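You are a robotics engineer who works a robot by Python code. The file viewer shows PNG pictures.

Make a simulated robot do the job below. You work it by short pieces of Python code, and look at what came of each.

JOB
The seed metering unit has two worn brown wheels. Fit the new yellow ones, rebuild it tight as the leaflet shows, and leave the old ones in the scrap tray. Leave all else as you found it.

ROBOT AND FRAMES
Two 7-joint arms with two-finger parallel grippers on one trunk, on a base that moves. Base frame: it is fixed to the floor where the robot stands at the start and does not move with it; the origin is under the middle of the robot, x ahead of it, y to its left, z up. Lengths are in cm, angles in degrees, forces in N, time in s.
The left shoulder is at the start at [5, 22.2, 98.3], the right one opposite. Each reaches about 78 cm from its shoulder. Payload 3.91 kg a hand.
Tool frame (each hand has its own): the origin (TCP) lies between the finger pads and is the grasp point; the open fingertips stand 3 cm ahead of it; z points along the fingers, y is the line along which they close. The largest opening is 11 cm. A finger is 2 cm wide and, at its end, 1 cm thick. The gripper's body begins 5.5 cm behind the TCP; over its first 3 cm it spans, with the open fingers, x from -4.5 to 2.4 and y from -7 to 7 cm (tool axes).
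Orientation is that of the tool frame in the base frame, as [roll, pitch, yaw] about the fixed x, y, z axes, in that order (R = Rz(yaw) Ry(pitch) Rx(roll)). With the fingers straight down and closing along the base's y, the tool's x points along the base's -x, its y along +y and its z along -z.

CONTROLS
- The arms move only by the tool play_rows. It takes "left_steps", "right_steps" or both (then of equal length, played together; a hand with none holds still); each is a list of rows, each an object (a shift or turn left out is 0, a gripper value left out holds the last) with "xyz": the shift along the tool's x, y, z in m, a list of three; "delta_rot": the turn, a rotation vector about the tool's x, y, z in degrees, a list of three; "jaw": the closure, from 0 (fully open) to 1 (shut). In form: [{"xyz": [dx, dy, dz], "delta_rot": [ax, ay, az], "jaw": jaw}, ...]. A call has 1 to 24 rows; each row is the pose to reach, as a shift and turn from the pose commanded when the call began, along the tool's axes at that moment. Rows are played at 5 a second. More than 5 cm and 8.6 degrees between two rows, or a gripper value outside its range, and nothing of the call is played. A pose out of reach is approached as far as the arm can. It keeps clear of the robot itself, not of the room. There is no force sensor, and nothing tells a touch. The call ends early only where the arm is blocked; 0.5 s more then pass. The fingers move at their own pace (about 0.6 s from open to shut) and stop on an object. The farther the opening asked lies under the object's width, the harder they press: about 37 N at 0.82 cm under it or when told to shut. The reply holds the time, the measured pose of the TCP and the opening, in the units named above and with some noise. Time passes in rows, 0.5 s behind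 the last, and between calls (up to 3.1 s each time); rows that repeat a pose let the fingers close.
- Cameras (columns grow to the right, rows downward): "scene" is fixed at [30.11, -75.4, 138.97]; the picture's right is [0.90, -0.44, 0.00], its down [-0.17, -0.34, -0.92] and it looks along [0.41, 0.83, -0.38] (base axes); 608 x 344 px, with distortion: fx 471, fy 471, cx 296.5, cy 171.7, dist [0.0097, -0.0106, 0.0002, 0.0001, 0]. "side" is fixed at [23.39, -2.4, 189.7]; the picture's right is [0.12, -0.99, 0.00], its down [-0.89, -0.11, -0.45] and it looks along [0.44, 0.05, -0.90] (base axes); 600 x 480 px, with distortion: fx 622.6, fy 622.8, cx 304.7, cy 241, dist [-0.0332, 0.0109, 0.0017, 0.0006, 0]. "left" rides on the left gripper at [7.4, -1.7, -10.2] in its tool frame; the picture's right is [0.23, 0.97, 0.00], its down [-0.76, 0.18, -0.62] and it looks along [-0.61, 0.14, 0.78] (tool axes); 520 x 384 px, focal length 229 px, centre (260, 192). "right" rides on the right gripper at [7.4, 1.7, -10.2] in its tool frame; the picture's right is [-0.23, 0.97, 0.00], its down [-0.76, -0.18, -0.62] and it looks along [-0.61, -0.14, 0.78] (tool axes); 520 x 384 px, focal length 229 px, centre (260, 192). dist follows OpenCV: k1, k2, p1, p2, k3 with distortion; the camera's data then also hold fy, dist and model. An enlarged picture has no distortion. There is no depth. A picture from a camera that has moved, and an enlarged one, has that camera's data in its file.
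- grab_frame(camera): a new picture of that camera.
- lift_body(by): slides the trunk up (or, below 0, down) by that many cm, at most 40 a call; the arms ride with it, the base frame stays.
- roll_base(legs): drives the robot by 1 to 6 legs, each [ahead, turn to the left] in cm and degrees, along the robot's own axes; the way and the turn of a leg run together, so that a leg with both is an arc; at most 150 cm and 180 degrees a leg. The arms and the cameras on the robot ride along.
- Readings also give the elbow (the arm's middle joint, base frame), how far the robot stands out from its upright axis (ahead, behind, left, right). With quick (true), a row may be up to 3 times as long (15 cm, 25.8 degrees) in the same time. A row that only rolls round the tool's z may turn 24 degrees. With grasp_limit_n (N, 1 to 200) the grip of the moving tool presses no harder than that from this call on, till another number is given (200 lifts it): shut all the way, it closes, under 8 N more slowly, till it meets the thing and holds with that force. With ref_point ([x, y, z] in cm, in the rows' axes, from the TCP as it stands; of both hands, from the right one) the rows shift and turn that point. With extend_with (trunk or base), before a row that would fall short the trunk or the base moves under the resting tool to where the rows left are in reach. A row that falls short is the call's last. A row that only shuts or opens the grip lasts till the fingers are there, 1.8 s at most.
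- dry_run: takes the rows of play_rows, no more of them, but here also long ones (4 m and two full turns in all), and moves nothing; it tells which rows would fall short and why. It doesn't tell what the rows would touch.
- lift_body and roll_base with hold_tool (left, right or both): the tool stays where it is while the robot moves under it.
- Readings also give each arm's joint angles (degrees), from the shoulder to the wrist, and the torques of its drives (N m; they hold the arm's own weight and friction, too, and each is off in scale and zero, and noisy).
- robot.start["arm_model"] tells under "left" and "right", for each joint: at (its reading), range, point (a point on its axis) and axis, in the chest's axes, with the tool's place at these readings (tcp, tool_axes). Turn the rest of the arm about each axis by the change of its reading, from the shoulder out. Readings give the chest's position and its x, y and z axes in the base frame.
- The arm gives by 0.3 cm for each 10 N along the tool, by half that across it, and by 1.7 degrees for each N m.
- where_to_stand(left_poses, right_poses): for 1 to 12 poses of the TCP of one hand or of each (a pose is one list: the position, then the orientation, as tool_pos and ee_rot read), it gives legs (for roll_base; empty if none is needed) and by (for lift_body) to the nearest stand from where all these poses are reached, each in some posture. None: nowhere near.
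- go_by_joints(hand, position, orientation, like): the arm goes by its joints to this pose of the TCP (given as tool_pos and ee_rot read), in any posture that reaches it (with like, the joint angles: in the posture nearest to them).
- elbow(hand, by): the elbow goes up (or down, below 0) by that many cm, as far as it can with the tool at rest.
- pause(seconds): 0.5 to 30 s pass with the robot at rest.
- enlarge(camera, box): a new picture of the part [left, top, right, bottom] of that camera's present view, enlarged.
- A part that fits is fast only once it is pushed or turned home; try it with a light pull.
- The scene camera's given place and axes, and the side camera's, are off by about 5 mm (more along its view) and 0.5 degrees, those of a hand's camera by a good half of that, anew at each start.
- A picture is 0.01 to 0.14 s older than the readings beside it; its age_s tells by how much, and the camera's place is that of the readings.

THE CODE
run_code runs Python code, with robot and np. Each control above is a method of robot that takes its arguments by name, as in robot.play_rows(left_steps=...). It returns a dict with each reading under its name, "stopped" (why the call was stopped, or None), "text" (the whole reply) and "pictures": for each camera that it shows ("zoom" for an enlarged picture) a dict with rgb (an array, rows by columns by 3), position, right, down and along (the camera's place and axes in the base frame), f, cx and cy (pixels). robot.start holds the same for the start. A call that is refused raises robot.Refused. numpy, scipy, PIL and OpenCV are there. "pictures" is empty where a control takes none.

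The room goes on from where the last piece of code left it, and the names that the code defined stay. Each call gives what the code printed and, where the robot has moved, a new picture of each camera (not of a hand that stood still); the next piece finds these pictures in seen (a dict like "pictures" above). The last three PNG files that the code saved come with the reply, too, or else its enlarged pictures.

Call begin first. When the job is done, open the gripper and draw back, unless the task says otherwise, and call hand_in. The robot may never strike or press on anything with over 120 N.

Request:
begin()

```text
The code runs in /workdir/runs/start0.
time: 0.0
left_tool_pos: [44.74, 22.78, 118.48]
left_ee_rot: [-180.0, 0.1, -179.9]
left_width: 10.99
left_joint angles: [152.7, 13.0, -146.7, 44.3, -27.6, 115.2, -166.3]
left_joint torques: [11.51, -1.56, 1.11, -3.15, 0.02, 0.0, -0.01]
left_elbow: [19.78, 27.83, 123.45]
right_tool_pos: [24.73, -12.87, 113.34]
right_ee_rot: [179.9, 0.0, 179.9]
right_width: 11.0
right_joint angles: [142.2, 35.7, -80.2, 100.9, -35.6, 115.2, -97.5]
right_joint torques: [6.22, -1.11, 2.69, -3.7, 0.16, -0.01, 0.0]
right_elbow: [20.22, -37.96, 118.36]
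trunk travel left (down, up): [-22.5, 25.7]
robot x, y, heading: [0.37, 0.16, -0.2]
stands out: [49.2, 29.3, 34.5, 44.4]
chest position: [-0.01, -0.01, 98.3]
chest axes: [[1.0, 0.0, 0.0], [0.0, 1.0, 0.0], [0.0, 0.0, 1.0]]
at 0 s; pictures: scene, right, left, side
```

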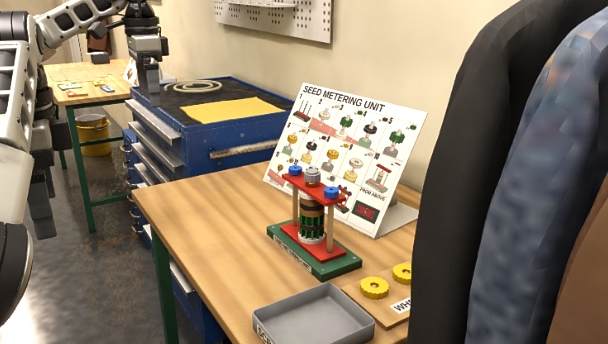

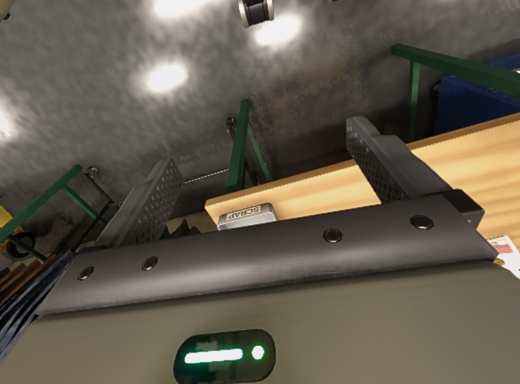

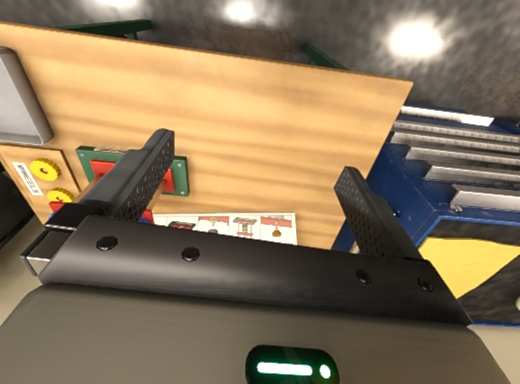

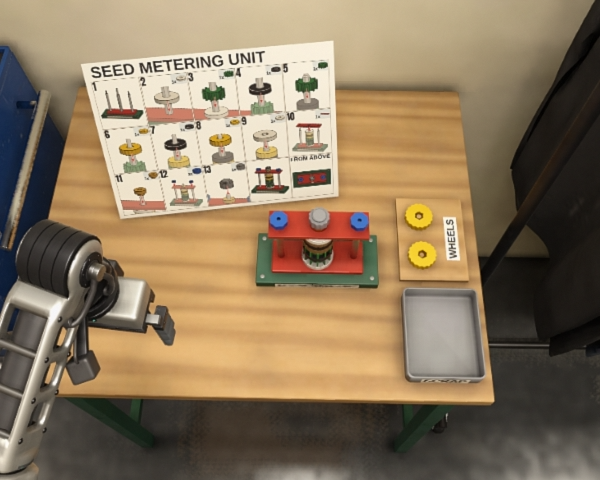

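```python
from PIL import Image
import json
def save(p,name):
    Image.fromarray(p['rgb']).save(name)
r=robot.enlarge(camera='side',box=[80,35,350,225]); save(r['pictures']['zoom'],'a.png'); print(r['text'])
r=robot.enlarge(camera='side',box=[245,185,395,300]); save(r['pictures']['zoom'],'b.png')
r=robot.enlarge(camera='scene',box=[255,155,375,285]); save(r['pictures']['zoom'],'c.png')
print({k:v for k,v in r['pictures']['zoom'].items() if k!='rgb'}, r['pictures']['zoom']['rgb'].shape)
print(robot.start.keys())
print(robot.start['arm_model'])
```

```text
2.20 times; it has an f, cx and cy of its own
{'position': array([ 30.11, -75.4 , 138.97]), 'right': array([ 0.8959, -0.4443,  0.    ]), 'down': array([-0.1706, -0.344 , -0.9234]), 'along': array([ 0.4102,  0.8272, -0.3839]), 'f': 1253.0, 'cx': 254.7, 'cy': 44.2, 'age_s': 0.115} (346, 608, 3)
dict_keys(['stopped', 'text', 'time', 'left_tool_pos', 'left_ee_rot', 'left_width', 'left_joint angles', 'left_joint torques', 'left_elbow', 'right_tool_pos', 'right_ee_rot', 'right_width', 'right_joint angles', 'right_joint torques', 'right_elbow', 'trunk travel left (down, up)', 'robot x, y, heading', 'stands out', 'chest position', 'chest axes', 'pictures', 'arm_model'])
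{'left': {'at': [152.68, 12.99, -146.68, 44.26, -27.65, 115.16, -166.34], 'range': [[-66.0, 170.0], [-23.0, 147.0], [-147.0, 147.0], [2.0, 144.0], [-164.0, 164.0], [-115.0, 115.0], [-172.0, 172.0]], 'point': [[5.0, 15.78, 0.0], [5.0, 22.22, 0.0], [8.99, 24.23, 7.73], [19.91, 27.84, 25.22], [27.48, 26.97, 30.77], [44.67, 22.8, 39.17], [44.69, 22.8, 33.67]], 'axis': [[0.0, -1.0, 0.0], [-0.8885, 0.0, 0.4589], [-0.4472, -0.2248, -0.8657], [0.4019, 0.8142, -0.419], [-0.8779, 0.2126, -0.429], [0.2352, 0.9719, 0.0001], [-0.0042, 0.0009, 1.0]], 'slides': [False, False, False, False, False, False, False], 'tcp': [44.75, 22.79, 20.17], 'tool_axes': [[-1.0, -0.001, -0.0042], [-0.001, 1.0, -0.0009], [0.0042, -0.0009, -1.0]]}, 'right': {'at': [142.16, 35.65, -80.2, 100.91, -35.6, 115.16, -97.5], 'range': [[-66.0, 170.0], [-23.0, 147.0], [-147.0, 147.0], [2.0, 144.0], [-164.0, 164.0], [-115.0, 115.0], [-172.0, 172.0]], 'point': [[5.0, -15.78, 0.0], [5.0, -22.22, 0.0], [9.45, -27.43, 5.73], [20.27, -37.97, 20.21], [22.43, -30.55, 25.62], [24.78, -12.99, 33.97], [24.78, -12.98, 28.47]], 'axis': [[0.0, -1.0, 0.0], [0.7898, 0.0, -0.6134], [0.4984, -0.5829, 0.6417], [-0.8391, -0.1383, 0.5261], [0.1197, 0.8966, 0.4265], [-0.9912, 0.1325, -0.0004], [0.0006, 0.0013, -1.0]], 'slides': [False, False, False, False, False, False, False], 'tcp': [24.79, -12.96, 14.97], 'tool_axes': [[-1.0, 0.0019, -0.0006], [0.0019, 1.0, 0.0013], [0.0006, 0.0013, -1.0]]}}
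at 0 s; pictures: a.png, b.png, c.png
```

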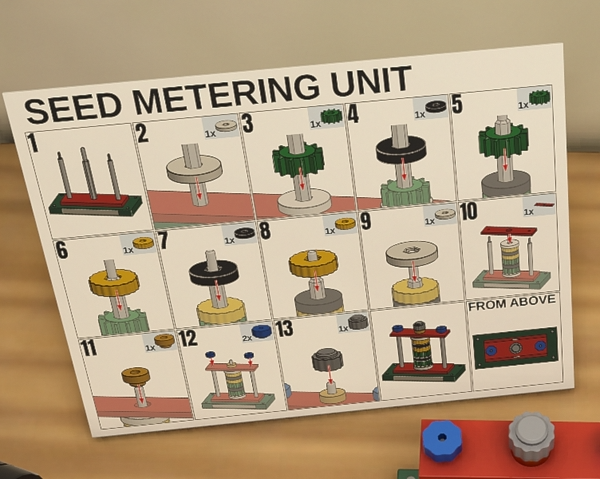

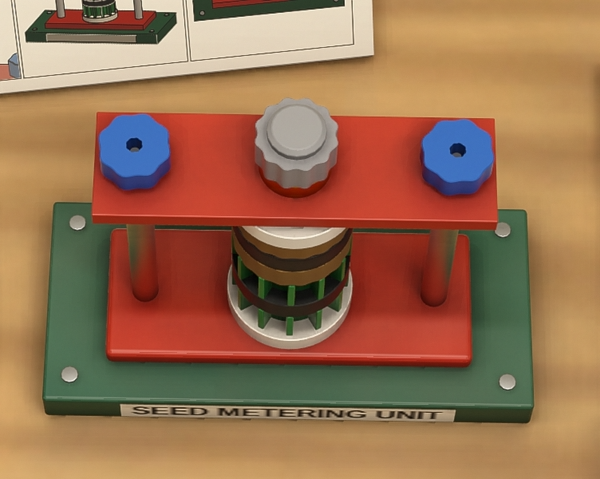

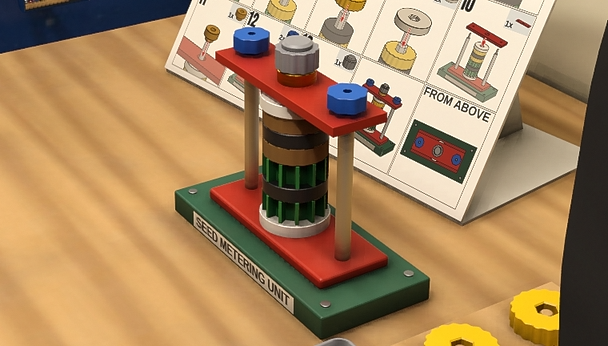

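```python
def zoom(cam,box,name,scale=1):
    r=robot.enlarge(camera=cam,box=box); p=r['pictures']['zoom']
    im=Image.fromarray(p['rgb'])
    if scale!=1: im=im.resize((int(im.width*scale),int(im.height*scale)),Image.BICUBIC)
    im.save(name); return p
zoom('side',[85,65,215,169],'a.png',1.6)
zoom('side',[205,55,340,163],'b.png',1.6)
zoom('side',[105,140,235,224],'c.png',1.6)
```

```text
at 0 s; pictures: a.png, b.png, c.png
```

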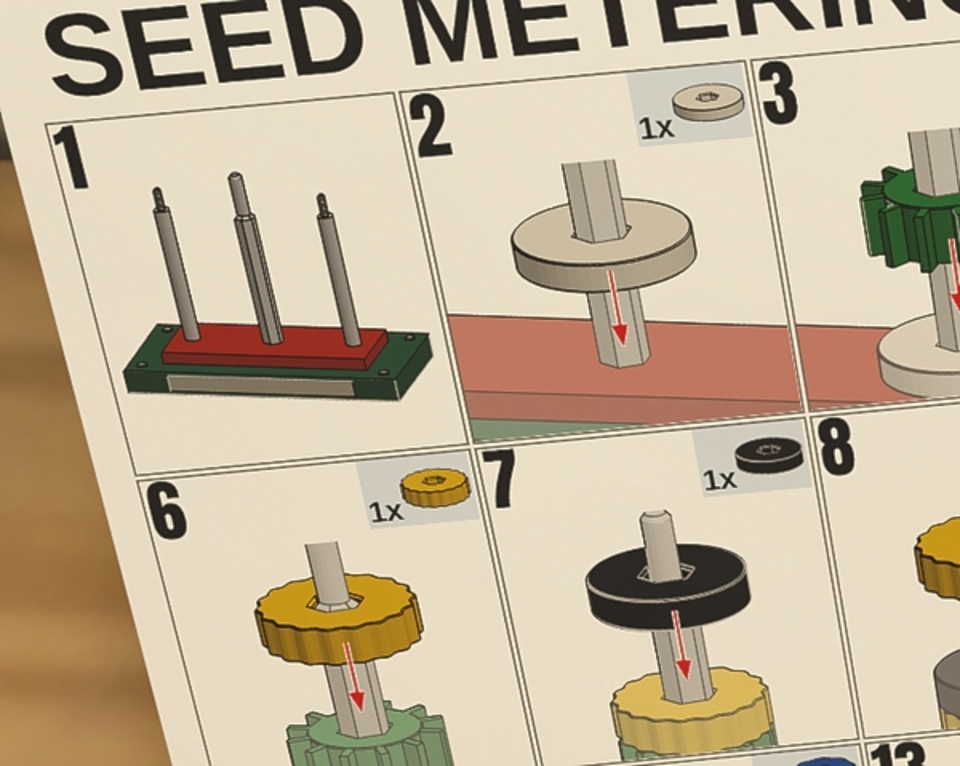

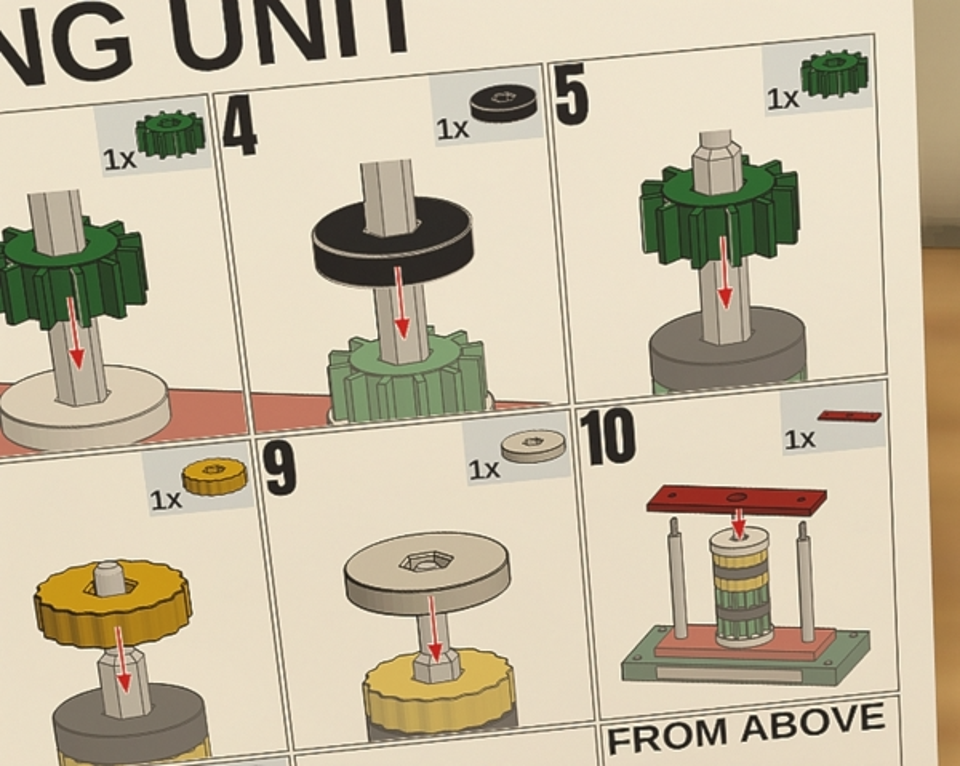

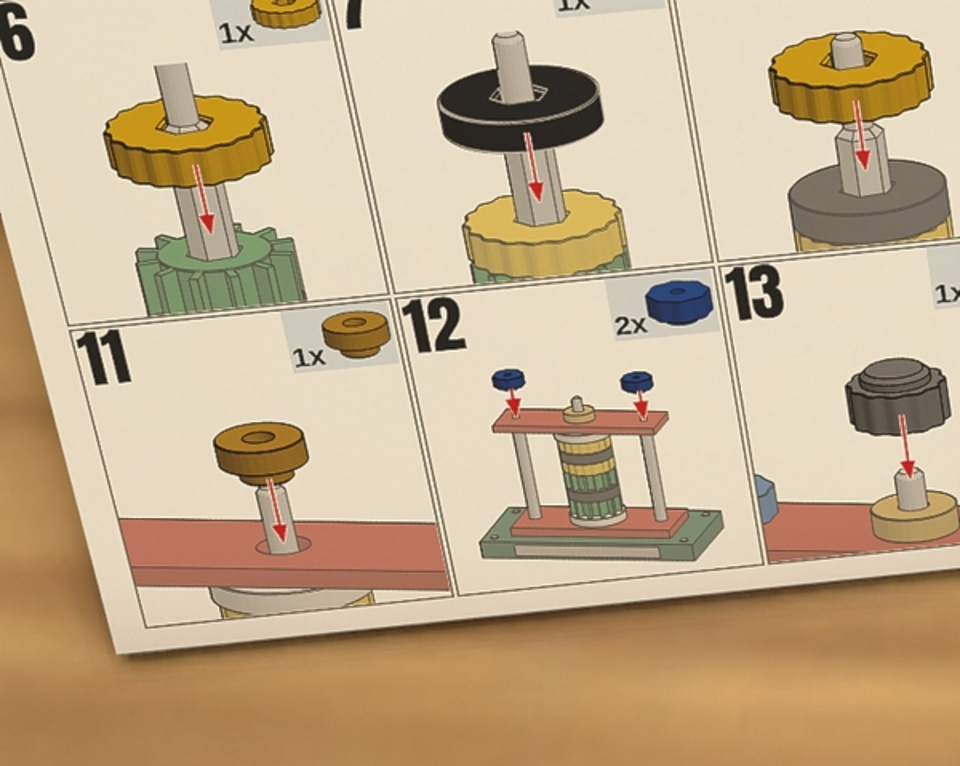

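```python
zoom('side',[210,120,345,215],'a.png',1.6)
zoom('scene',[275,160,350,260],'b.png',2)
zoom('side',[385,190,485,290],'c.png',1.6)
```

```text
at 0 s; pictures: a.png, b.png, c.png
```

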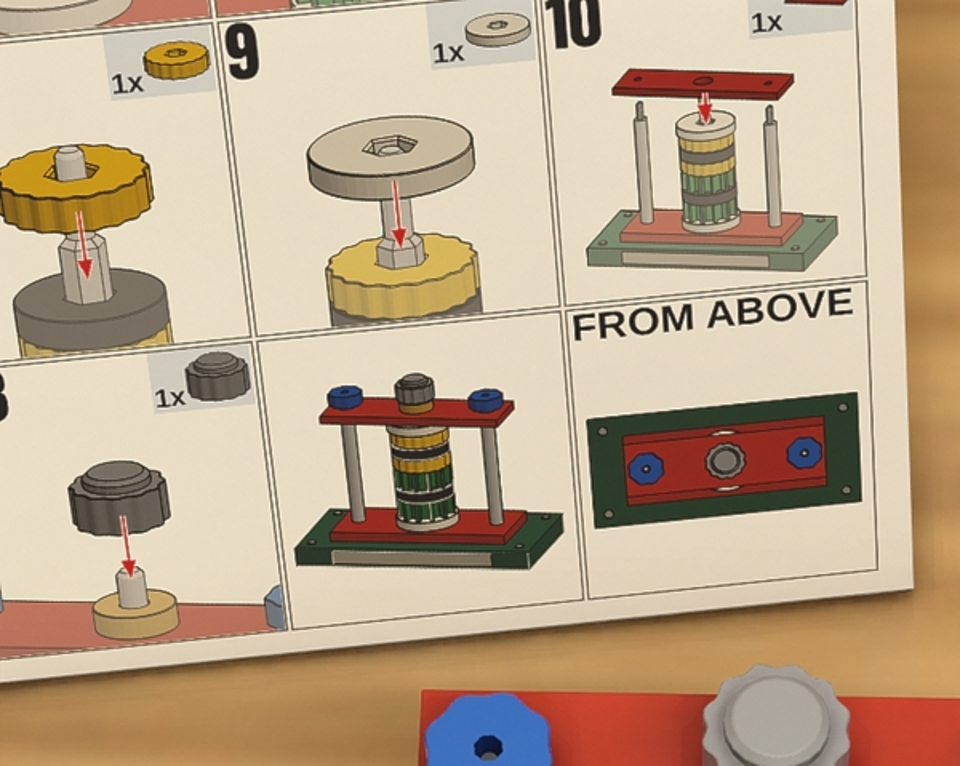

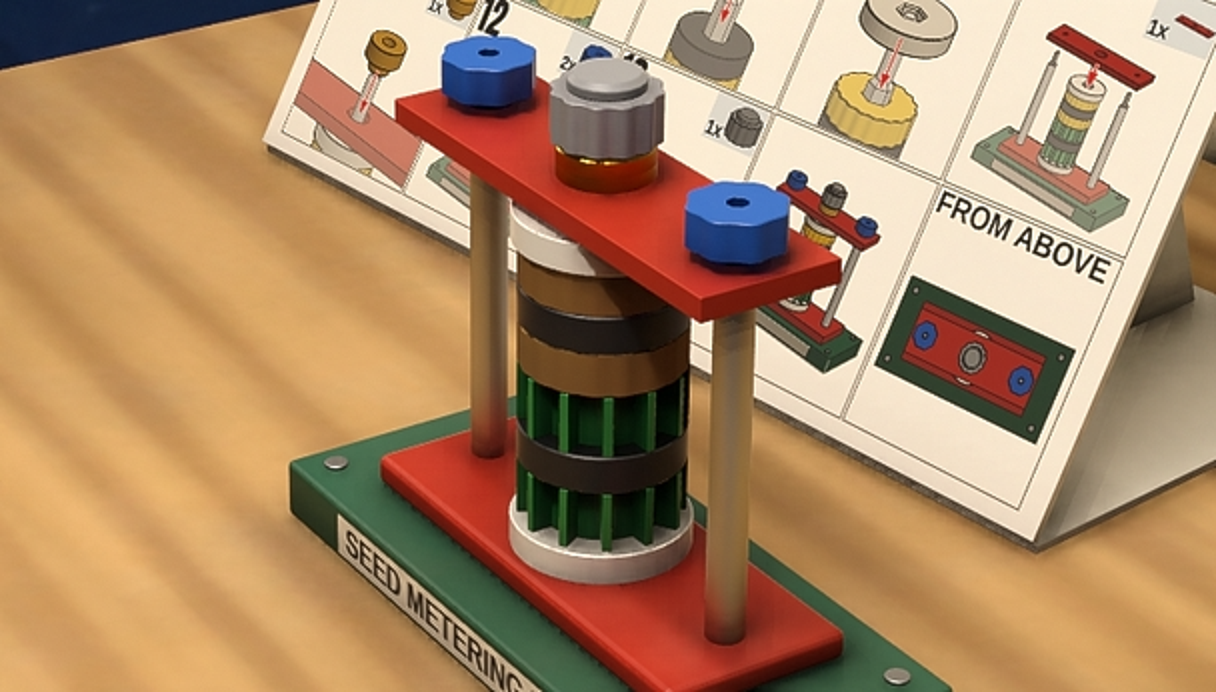

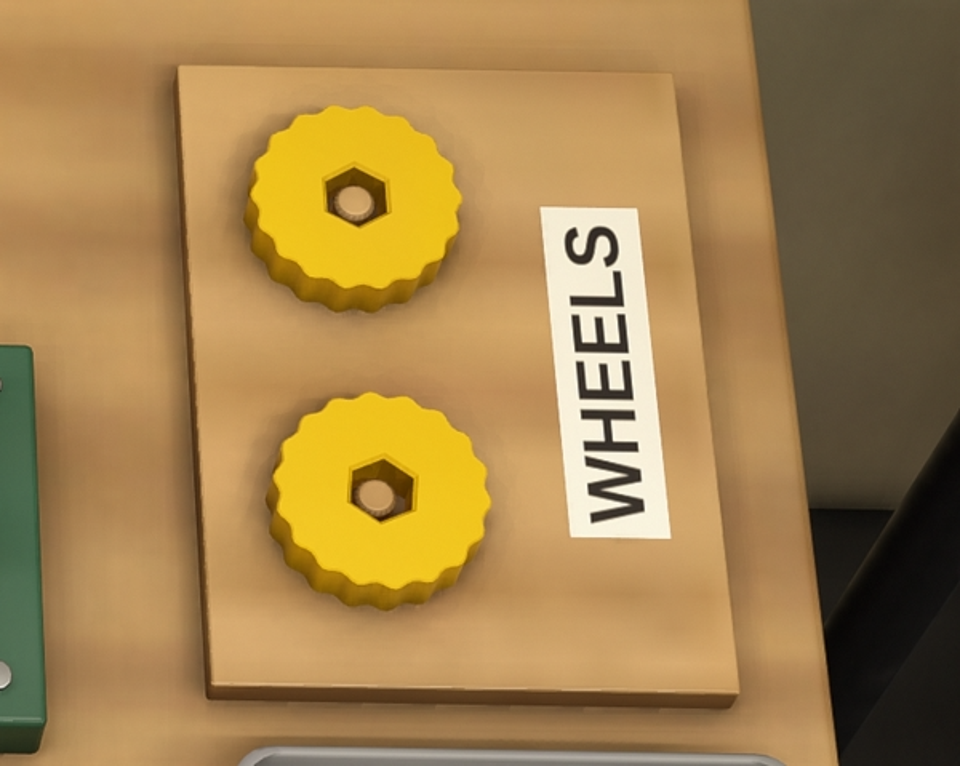

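```python
import cv2
from scipy.spatial.transform import Rotation as Rot
from scipy.optimize import least_squares
np.set_printoptions(precision=2,suppress=True,linewidth=150)
def zoom(cam,box,name=None,scale=1):
    r=robot.enlarge(camera=cam,box=box); p=dict(r['pictures']['zoom'])
    if scale!=1:
        im=Image.fromarray(p['rgb']); w,h=im.size
        im=im.resize((int(w*scale),int(h*scale)),Image.BICUBIC)
        p['rgb']=np.array(im); p['f']*=scale; p['cx']=(p['cx']+.5)*scale-.5; p['cy']=(p['cy']+.5)*scale-.5
    if name: Image.fromarray(p['rgb']).save(name)
    return p
def ray(p,u,v):
    d=np.array(p['along'])+np.array(p['right'])*(u-p['cx'])/p['f']+np.array(p['down'])*(v-p['cy'])/p['f']
    return np.array(p['position'],float),d/np.linalg.norm(d)
def proj(p,X):
    d=np.array(X,float)-np.array(p['position'])
    z=d@np.array(p['along'])
    return np.stack([p['cx']+p['f']*(d@np.array(p['right']))/z,p['cy']+p['f']*(d@np.array(p['down']))/z],-1)
def onz(p,u,v,z):
    o,d=ray(p,u,v); return o+d*(z-o[2])/d[2]
def tri(*obs):
    A=np.zeros((3,3));b=np.zeros(3);rs=[]
    for p,u,v in obs:
        o,d=ray(p,u,v); M=np.eye(3)-np.outer(d,d);A+=M;b+=M@o;rs.append((o,M))
    X=np.linalg.solve(A,b)
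    return X,[round(float(np.linalg.norm(M@(X-o))),2) for o,M in rs]
S1=zoom('side',[245,185,395,300],'a.png',2)
C1=zoom('scene',[255,155,375,285],'b.png',2)
C2=zoom('scene',[240,240,420,344],'c.png',2)
print({k:v for k,v in robot.start['pictures']['side'].items() if k!='rgb'})
```

```text
{'position': array([ 23.39,  -2.4 , 189.7 ]), 'right': array([ 0.12, -0.99,  0.  ]), 'down': array([-0.89, -0.11, -0.45]), 'along': array([ 0.44,  0.05, -0.9 ]), 'f': 622.6, 'cx': 304.7, 'cy': 241.0, 'fy': 622.8, 'dist': array([-0.03,  0.01,  0.  ,  0.  ,  0.  ]), 'model': 'radial', 'age_s': 0.108}
at 0 s; pictures: a.png, b.png, c.png
```

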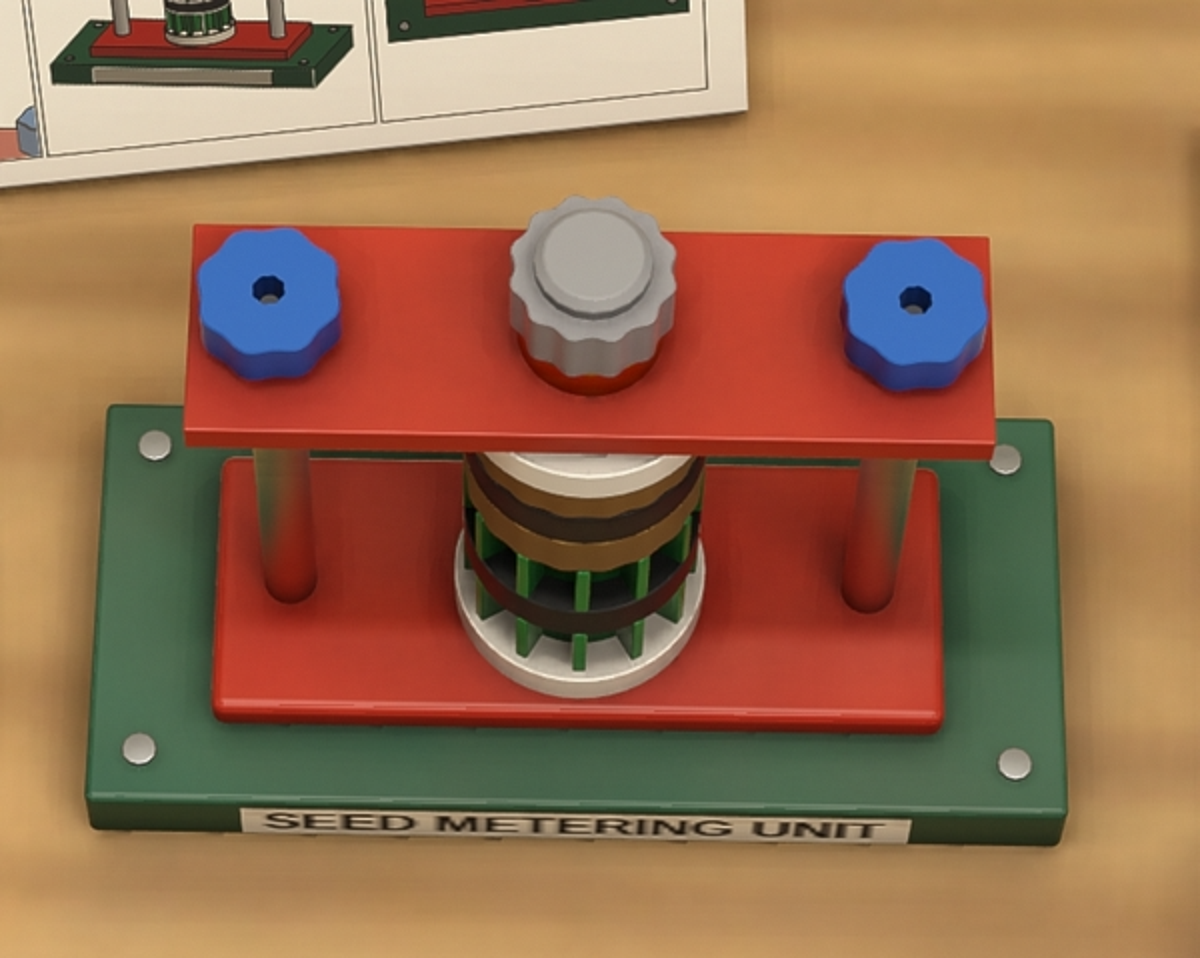

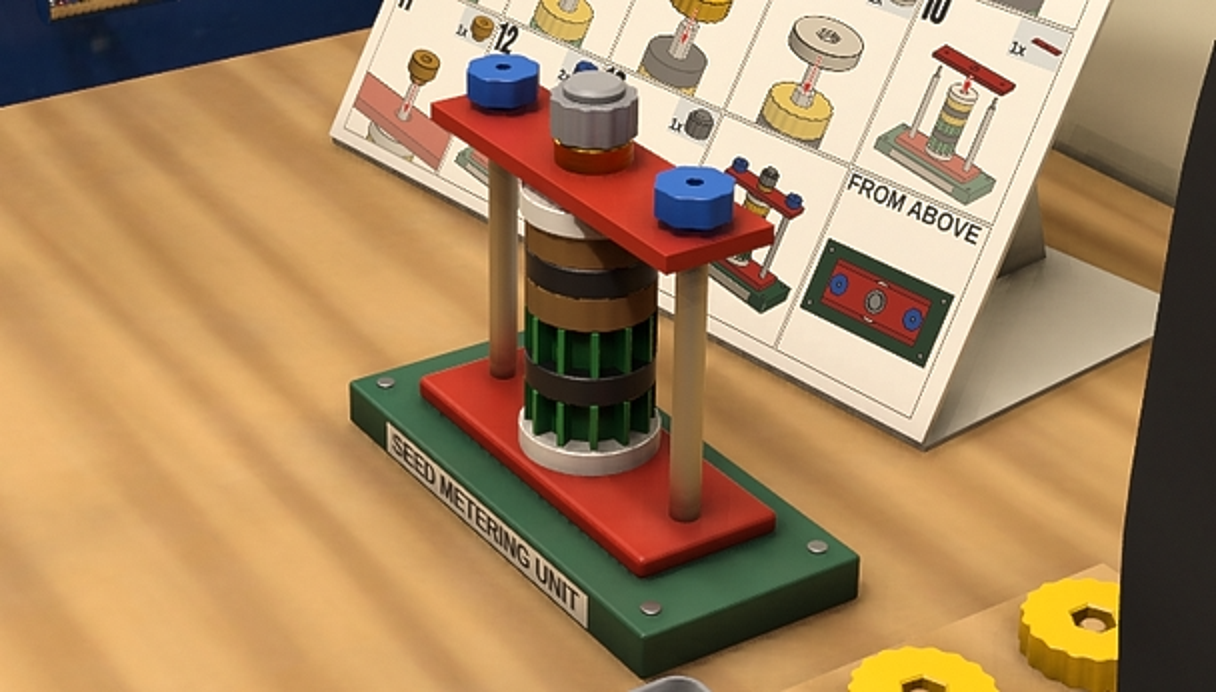

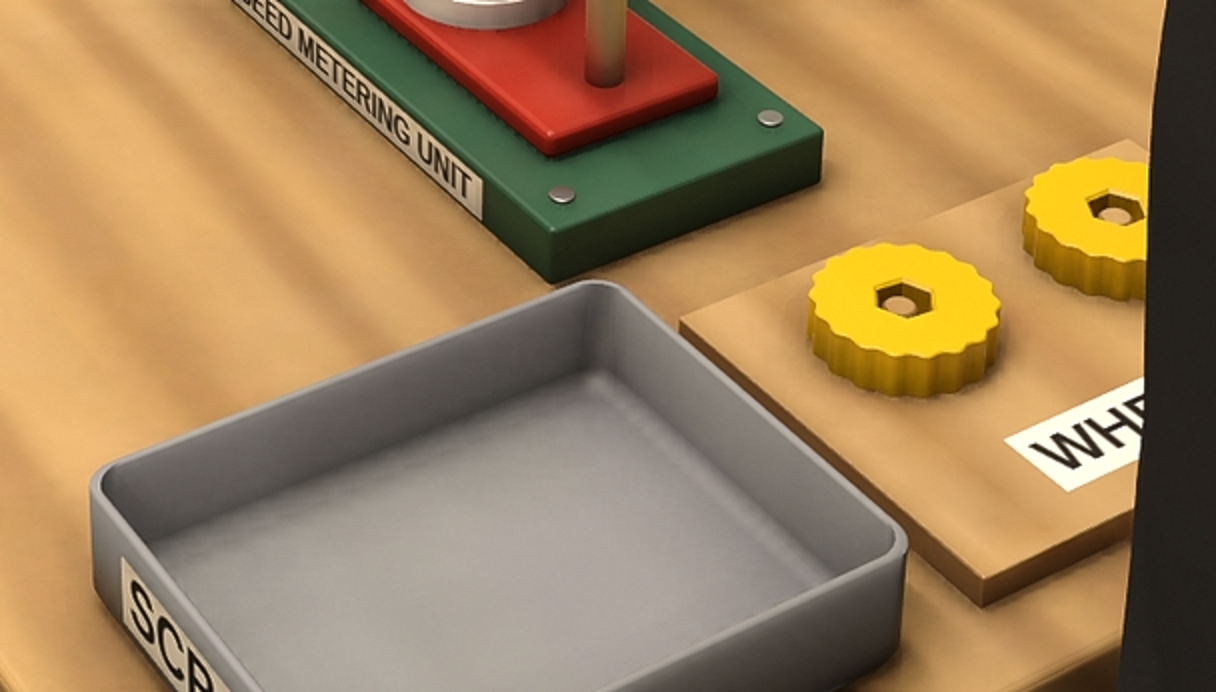

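```python
pts={'nutL':((268,289),(503,67)),'nutR':((915,299),(695,182)),'cap':((593,252),(595,84)),
'plFL':((185,430),(432,105)),'plFR':((995,443),(667,256)),'plBR':((989,238),(773,229)),
'rivFL':((139,748),(385,383)),'rivFR':((1014,764),(651,608)),'rivBR':((1005,459),(817,546)),
'baseFRb':((1060,846),(644,678)),'leafR':((748,110),(923,444))}
P0={}
for k,(a,b) in pts.items():
    X,e=tri((S1,*a),(C1,*b)); P0[k]=X; print(k,X,e)
S2=zoom('side',[385,190,485,290],None,1.6)
print(tri((S2,383,488),(C2,904,298)), tri((S2,356,196),(C2,1115,206)))
print(tri((S2,208,685),(C2,681,320)), tri((S2,738,694),(C2,984,581)))
sp=robot.grab_frame(camera='side')['pictures']['side']; print({k:v for k,v in sp.items() if k!='rgb'})
S0=zoom('side',[0,0,600,480],'a.png',2)
```

```text
nutL [ 70.72   7.46 101.46] [0.18, 0.18]
nutR [ 71.97  -5.53 101.54] [0.15, 0.15]
cap [ 71.42   0.98 103.02] [0.12, 0.12]
plFL [68.23  8.87 99.74] [0.19, 0.19]
plFR [69.76 -7.46 99.94] [0.17, 0.17]
plBR [74.47 -6.98 99.8 ] [0.1, 0.1]
rivFL [66.59 10.39 86.73] [0.16, 0.16]
rivFR [68.48 -9.19 86.83] [0.15, 0.15]
rivBR [76.07 -8.44 86.85] [0.14, 0.14]
baseFRb [ 67.46 -10.5   84.95] [0.2, 0.2]
leafR [85.75 -1.65 85.09] [0.16, 0.16]
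(array([ 74.22, -18.01,  87.19]), [0.12, 0.12]) (array([ 82.12, -17.09,  87.18]), [0.13, 0.13])
(array([ 69.39, -14.32,  85.58]), [0.17, 0.17]) (array([ 70.55, -26.77,  85.7 ]), [0.13, 0.13])
{'position': array([ 23.39,  -2.4 , 189.7 ]), 'right': array([ 0.12, -0.99,  0.  ]), 'down': array([-0.89, -0.11, -0.45]), 'along': array([ 0.44,  0.05, -0.9 ]), 'f': 622.6, 'cx': 304.7, 'cy': 241.0, 'fy': 622.8, 'dist': array([-0.03,  0.01,  0.  ,  0.  ,  0.  ]), 'model': 'radial', 'age_s': 0.108}
at 0 s; pictures: a.png
```

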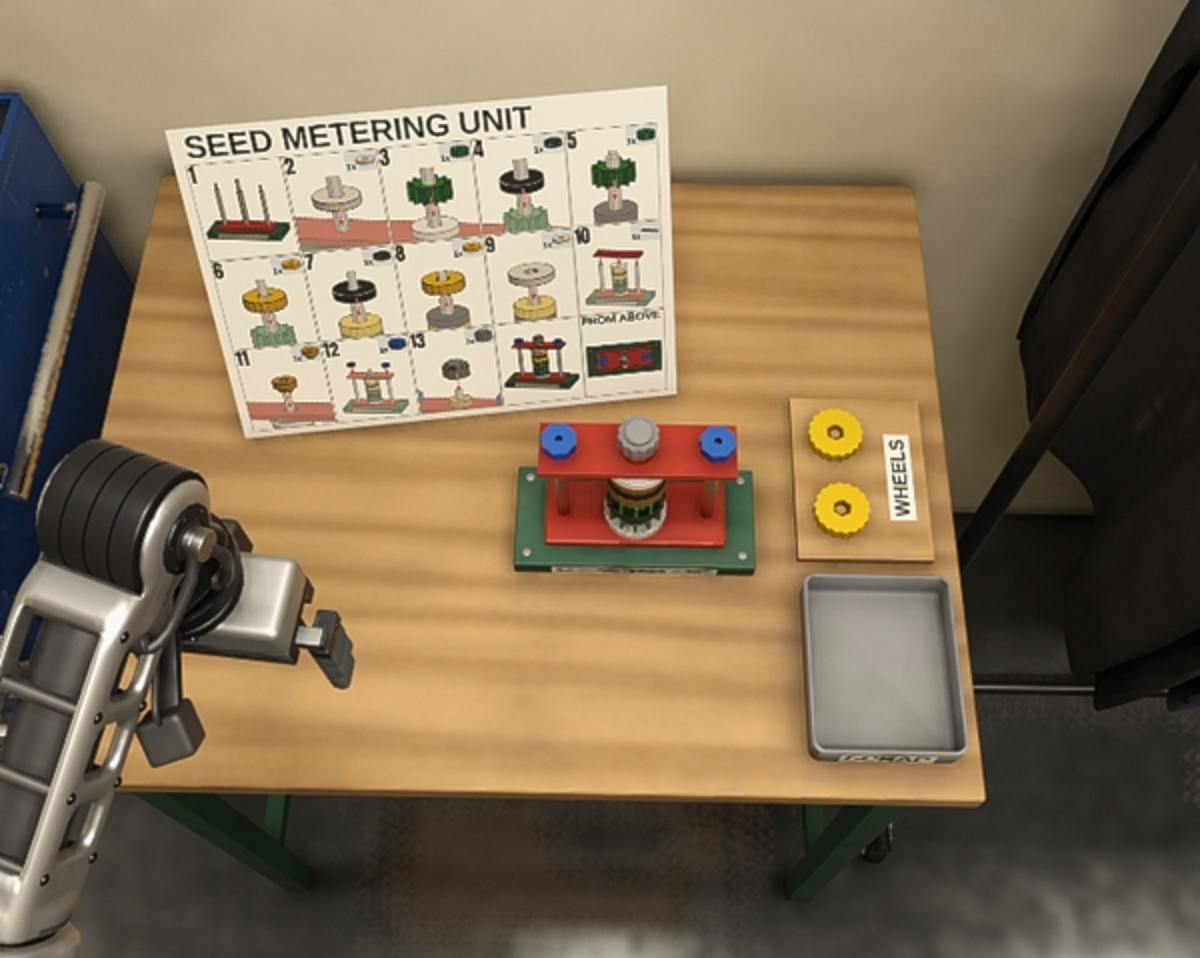

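```python
for n,(u,v,z) in {'tFR':(985,800,85),'tFL':(120,788,85),'tBR':(915,187,85),'tBL':(163,178,85),'leafL':(247,436,85),'trayA':(803,576,88),'trayB':(950,576,88),'trayC':(967,752,88),'trayD':(811,752,88),'legR':(800,895,0),'legL':(305,888,0)}.items(): print(n,onz(S0,u,v,z))
C0=zoom('scene',[0,0,608,344],'a.png',2)
print(tri((S0,667,86),(C0,854,224)),tri((S0,166,130),(C0,606,166)))
rp=[[71.4,1,100,180,0,180],[71.4,1,110,180,0,180],[82,-17,88,180,0,180],[82,-17,104,180,0,180],[58,-20,90,180,0,180],[56,10,88,180,0,180],[70.7,7.5,108,180,0,180]]
print(robot.where_to_stand(right_poses=rp)['text'])
```

```text
tFR [ 49.18 -31.17  85.  ]
tFL [41.51 41.65 85.  ]
tBR [114.58 -24.73  85.  ]
tBL [106.14  56.49  85.  ]
leafL [76.   39.44 85.  ]
trayA [ 66.47 -14.56  88.  ]
trayB [ 68.03 -27.58  88.  ]
trayC [ 52.27 -28.92  88.  ]
trayD [ 50.72 -15.99  88.  ]
legR [ 52.84 -27.13   0.  ]
legL [45.14 45.81  0.  ]
(array([100.09,   1.86, 111.53]), [0.13, 0.13]) (array([ 90.71,  43.01, 111.06]), [0.13, 0.13])
legs: [[0.0, 14.0], [30.92, 0.0], [0.0, -14.0]]
by: 10.0
at 0 s; pictures: scene, side, a.png
```

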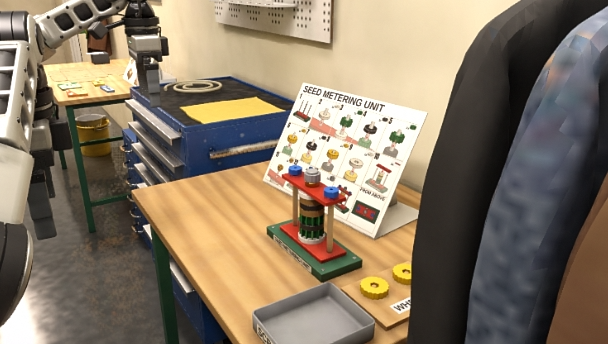

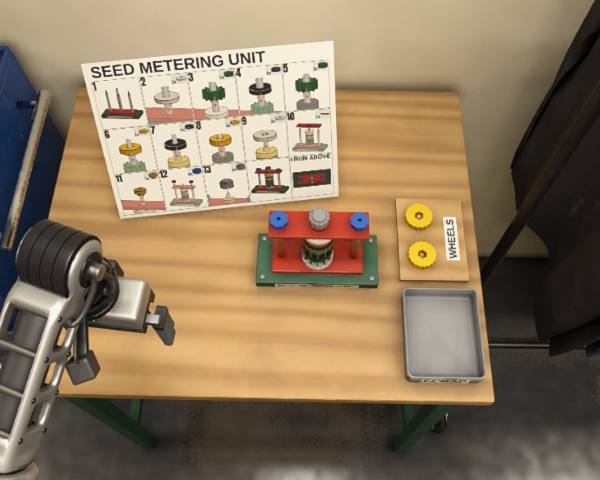

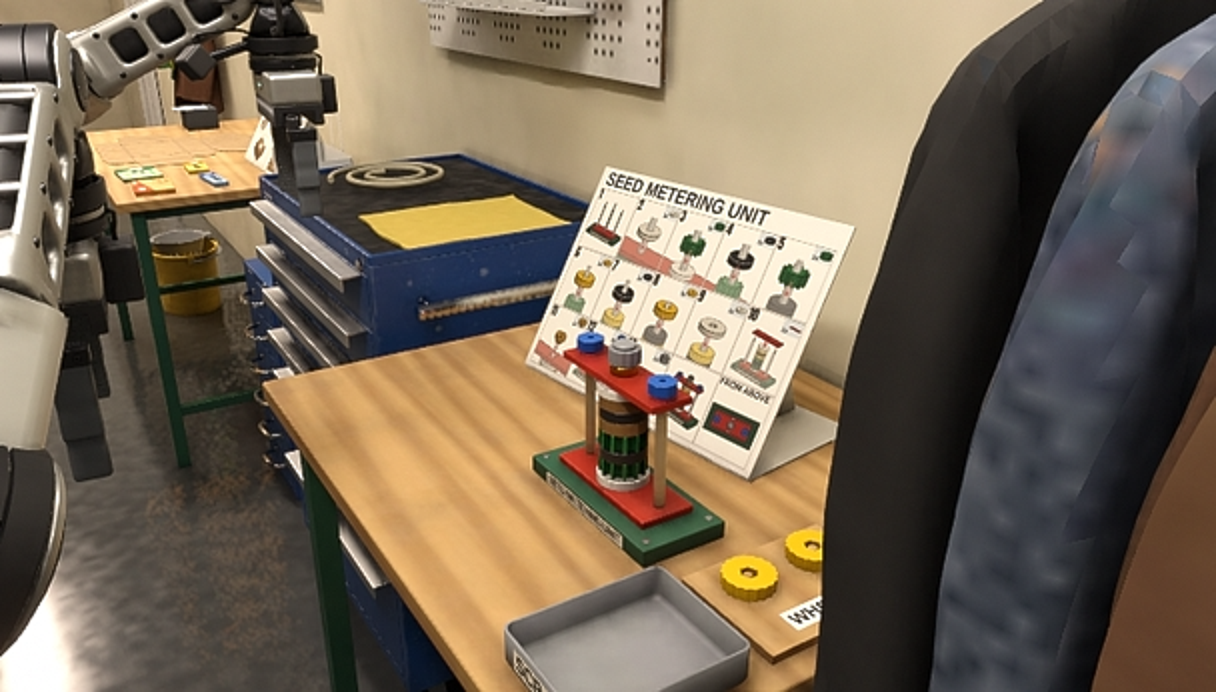

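```python
r=robot.lift_body(by=20); print(r['text'])
r=robot.roll_base(legs=[[0,15],[20,0],[0,-9]]); print(r['text'])
```

```text
time: 2.9
left_tool_pos: [44.81, 22.88, 138.49]
left_ee_rot: [-180.0, 0.2, -179.9]
left_width: 10.99
left_joint angles: [152.8, 12.9, -147.2, 44.1, -27.3, 115.2, -166.6]
left_joint torques: [11.04, -1.84, 1.37, -3.3, 0.02, 0.07, -0.04]
left_elbow: [19.83, 27.67, 143.39]
right_tool_pos: [24.76, -13.04, 133.28]
right_ee_rot: [179.9, 0.0, 179.9]
right_width: 11.0
right_joint angles: [142.2, 35.6, -80.3, 100.8, -35.5, 115.2, -97.5]
right_joint torques: [6.66, -1.48, 2.94, -3.92, 0.25, 0.08, -0.01]
right_elbow: [20.25, -37.96, 138.49]
trunk travel left (down, up): [-42.5, 5.7]
robot x, y, heading: [0.37, 0.16, -0.2]
stands out: [49.2, 29.3, 34.5, 44.3]
chest position: [0.05, 0.03, 118.14]
chest axes: [[1.0, 0.0, -0.0001], [0.0, 1.0, 0.0001], [0.0001, -0.0001, 1.0]]
time: 6.1
left_tool_pos: [61.75, 32.26, 138.56]
left_ee_rot: [-179.9, 0.2, -174.3]
left_width: 10.99
left_joint angles: [152.7, 12.8, -147.0, 43.9, -27.4, 115.4, -166.5]
left_joint torques: [11.77, -1.57, 1.17, -3.17, 0.03, -0.02, -0.02]
left_elbow: [36.43, 34.58, 143.55]
right_tool_pos: [45.43, -5.26, 133.28]
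right_ee_rot: [179.9, 0.1, -174.4]
right_width: 11.0
right_joint angles: [142.3, 35.6, -80.2, 100.7, -35.5, 115.3, -97.5]
right_joint torques: [6.26, -1.4, 2.61, -3.92, 0.16, 0.05, 0.0]
right_elbow: [43.3, -30.7, 138.73]
trunk travel left (down, up): [-42.4, 5.8]
robot x, y, heading: [18.77, 5.01, 5.6]
stands out: [49.2, 29.3, 34.5, 44.3]
chest position: [19.49, 5.11, 118.22]
chest axes: [[0.9951, 0.0989, 0.0], [-0.0989, 0.9951, -0.0005], [-0.0001, 0.0005, 1.0]]
at 6 s; pictures: scene, right, left, side
```

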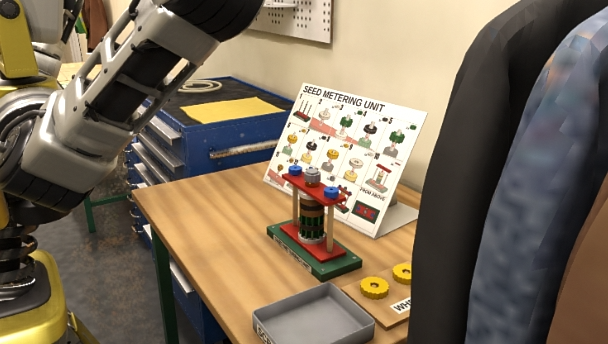

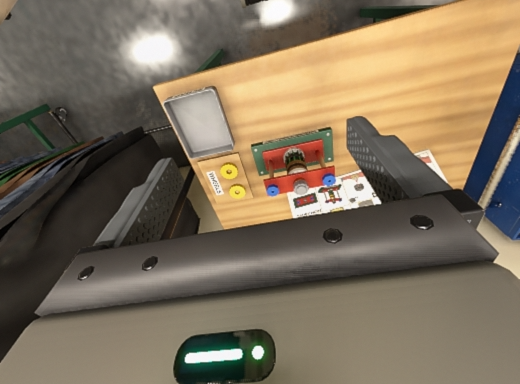

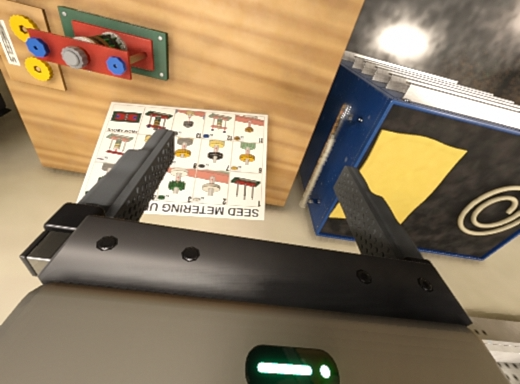

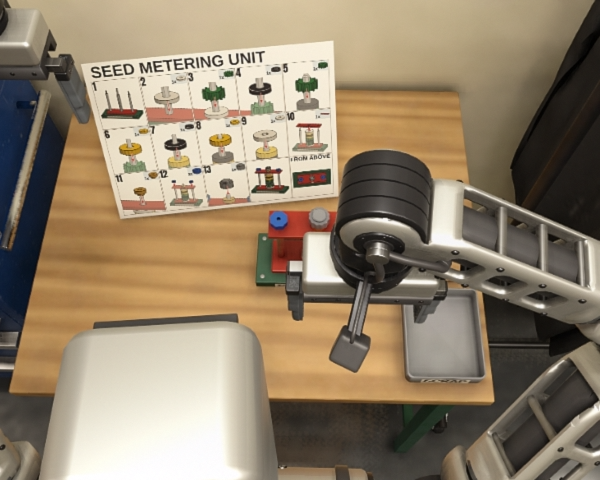

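```python
r=robot.roll_base(legs=[[3.5,0]]); print(r['text'])
L=r
def Rof(e): return Rot.from_euler('xyz',e,degrees=True).as_matrix()
def Eof(R): return Rot.from_matrix(R).as_euler('xyz',degrees=True)
def Rd(psi): return Rof([180,0,180+psi])
def meas(h,r=None):
    r=r or L
    return np.array(r[h+'_tool_pos'],float),Rof(r[h+'_ee_rot'])
cmd={h:meas(h) for h in ('left','right')}
def row(h,p,R,jaw=None):
    p0,R0=cmd[h]
    d={'xyz':[float(x) for x in R0.T@(np.array(p)-p0)/100],'delta_rot':[float(x) for x in Rot.from_matrix(R0.T@R).as_rotvec(degrees=True)]}
    if jaw is not None: d['jaw']=float(jaw)
    return d
def dry(h,poses):
    r=robot.dry_run(**{h+'_steps':[row(h,p,R) for p,R in poses]}); return r['text']
print(dry('right',[([71.4,1,112],Rd(5.5)),([71.4,1,104],Rd(5.5)),([71.4,1,104],Rd(95.5)),([71.4,1,104],Rd(175))]))
print(dry('right',[([71.4,1,112],Rd(5.5)),([71.4,1,104],Rd(-84.5)),([82,-17,110],Rd(-84.5)),([82,-17,89],Rd(-84.5))]))
```

```text
time: 7.5
left_tool_pos: [65.17, 32.51, 138.57]
left_ee_rot: [-180.0, 0.3, -174.4]
left_width: 10.99
left_joint angles: [152.7, 12.8, -147.0, 43.9, -27.4, 115.4, -166.5]
left_joint torques: [11.41, -1.15, 1.02, -3.02, -0.06, -0.08, 0.01]
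left_elbow: [40.06, 35.05, 143.26]
right_tool_pos: [48.92, -5.06, 133.25]
right_ee_rot: [179.9, 0.2, -174.5]
right_width: 11.0
right_joint angles: [142.3, 35.6, -80.2, 100.7, -35.5, 115.3, -97.5]
right_joint torques: [6.1, -0.9, 2.73, -3.74, 0.16, -0.02, 0.01]
right_elbow: [46.65, -30.35, 138.48]
trunk travel left (down, up): [-42.4, 5.8]
robot x, y, heading: [23.01, 5.45, 5.6]
stands out: [49.1, 29.3, 34.4, 44.3]
chest position: [22.97, 5.51, 118.3]
chest axes: [[0.9952, 0.0975, 0.0005], [-0.0975, 0.9952, 0.0], [-0.0005, 0.0, 1.0]]
right hand would fall short: row 3, 4 (row 3: joint 7 at its end (1 is at the shoulder); short by 0.0 cm and 36.0 degrees; another posture of the arm reaches the last pose; with extend_with the robot looks for a place from which the rows are in reach)
every row is in reach
at 7 s; pictures: scene, right, left, side
```

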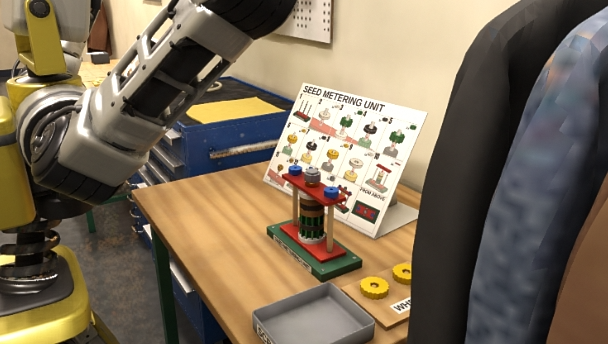

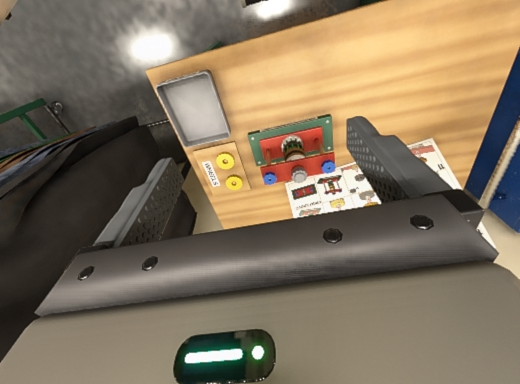

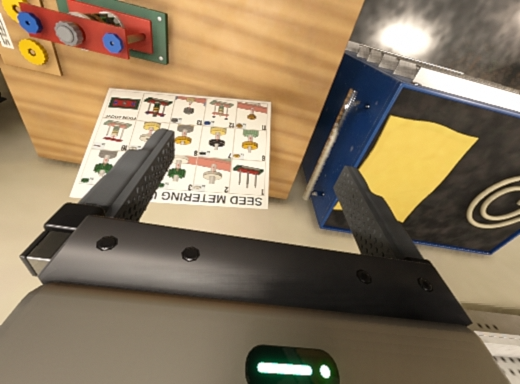

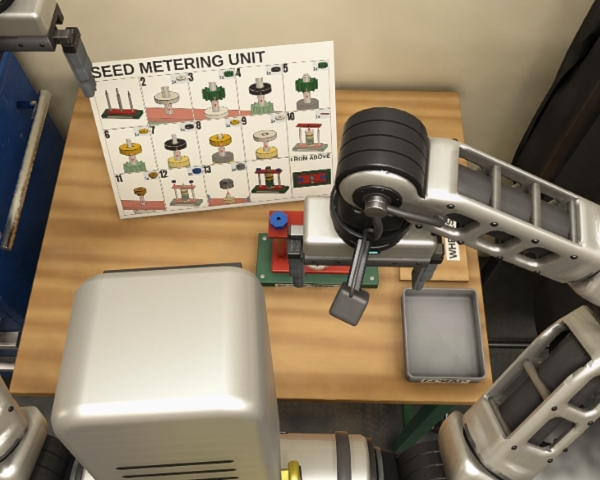

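```python
def show(r,h):
    print(h,'t',r['time'],'pos',np.array(r[h+'_tool_pos']),'rot',np.array(r[h+'_ee_rot']),'w',r[h+'_width'],'q',np.array(r[h+'_joint angles']).round(0),'tq',np.array(r[h+'_joint torques']),'stop',r['stopped'])
def play(h,poses,jaws=None,limit=None,verbose=True):
    """poses: list of (p,R) absolute; played in chunks of 24"""
    global L
    for i in range(0,len(poses),24):
        ch=poses[i:i+24]
        rows=[row(h,p,R,None if jaws is None else jaws[i+k]) for k,(p,R) in enumerate(ch)]
        kw={h+'_steps':rows}
        if limit: kw['grasp_limit_n']=limit
        r=robot.play_rows(**kw); L=r
        cmd[h]=(np.array(ch[-1][0],float),ch[-1][1])
        if r['stopped']:
            print('STOPPED',r['text']); cmd[h]=meas(h); raise RuntimeError('stopped')
    if verbose: show(L,h)
    return L
def path(p0,R0,p1,R1,step,astep):
    p0=np.array(p0,float);p1=np.array(p1,float)
    rv=Rot.from_matrix(R0.T@R1).as_rotvec()
    n=max(1,int(np.ceil(max(np.linalg.norm(p1-p0)/step,np.degrees(np.linalg.norm(rv))/astep)-1e-9)))
    return [(p0+(p1-p0)*k/n,R0@Rot.from_rotvec(rv*k/n).as_matrix()) for k in range(1,n+1)]
def move(h,p=None,R=None,jaw=None,step=2.5,astep=8,hold=1,limit=None,verbose=True):
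    p0,R0=cmd[h]
    p=p0 if p is None else p; R=R0 if R is None else R
    ps=path(p0,R0,p,R,step,astep); ps+= [ps[-1]]*hold
    return play(h,ps,None if jaw is None else [jaw]*len(ps),limit,verbose)
def err(h):
    p,R=meas(h); pc,Rc=cmd[h]
    return p-pc,Rot.from_matrix(R@Rc.T).as_rotvec(degrees=True)
move('right',[68,0,122],Rd(5.5))
move('right',[71.4,1,111],Rd(5.5)); print(err('right'), L['right_elbow'],L['chest position'])
p=zoom('right',[150,20,390,200],'a.png',2)
print({k:v for k,v in p.items() if k!='rgb'})
```

```text
right t 10.0 pos [ 67.93  -0.03 121.79] rot [ 179.9   -0.2 -174.5] w 11.0 q [ 126.   24.  -99.   81.  -59.  101. -122.] tq [11.98  0.59  4.61 -2.42  0.09 -0.1   0.05] stop None
right t 11.5 pos [ 71.13   1.17 110.88] rot [ 179.9   -0.2 -174.5] w 11.0 q [ 115.   24. -104.   84.  -67.   89. -122.] tq [13.25  0.08  5.19 -1.93  0.19 -0.04  0.04] stop None
(array([-0.27,  0.17, -0.12]), array([ 0.08,  0.21, -0.  ])) [56.58, -23.98, 129.56] [22.85, 5.52, 118.2]
{'position': array([ 63.74,   1.95, 121.19]), 'right': array([ 0.13,  0.99, -0.  ]), 'down': array([ 0.78, -0.1 ,  0.62]), 'along': array([ 0.62, -0.09, -0.78]), 'f': 977.8, 'cx': 477.9, 'cy': 734.3, 'age_s': 0.116}
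at 11 s; pictures: scene, right, side, a.png
```

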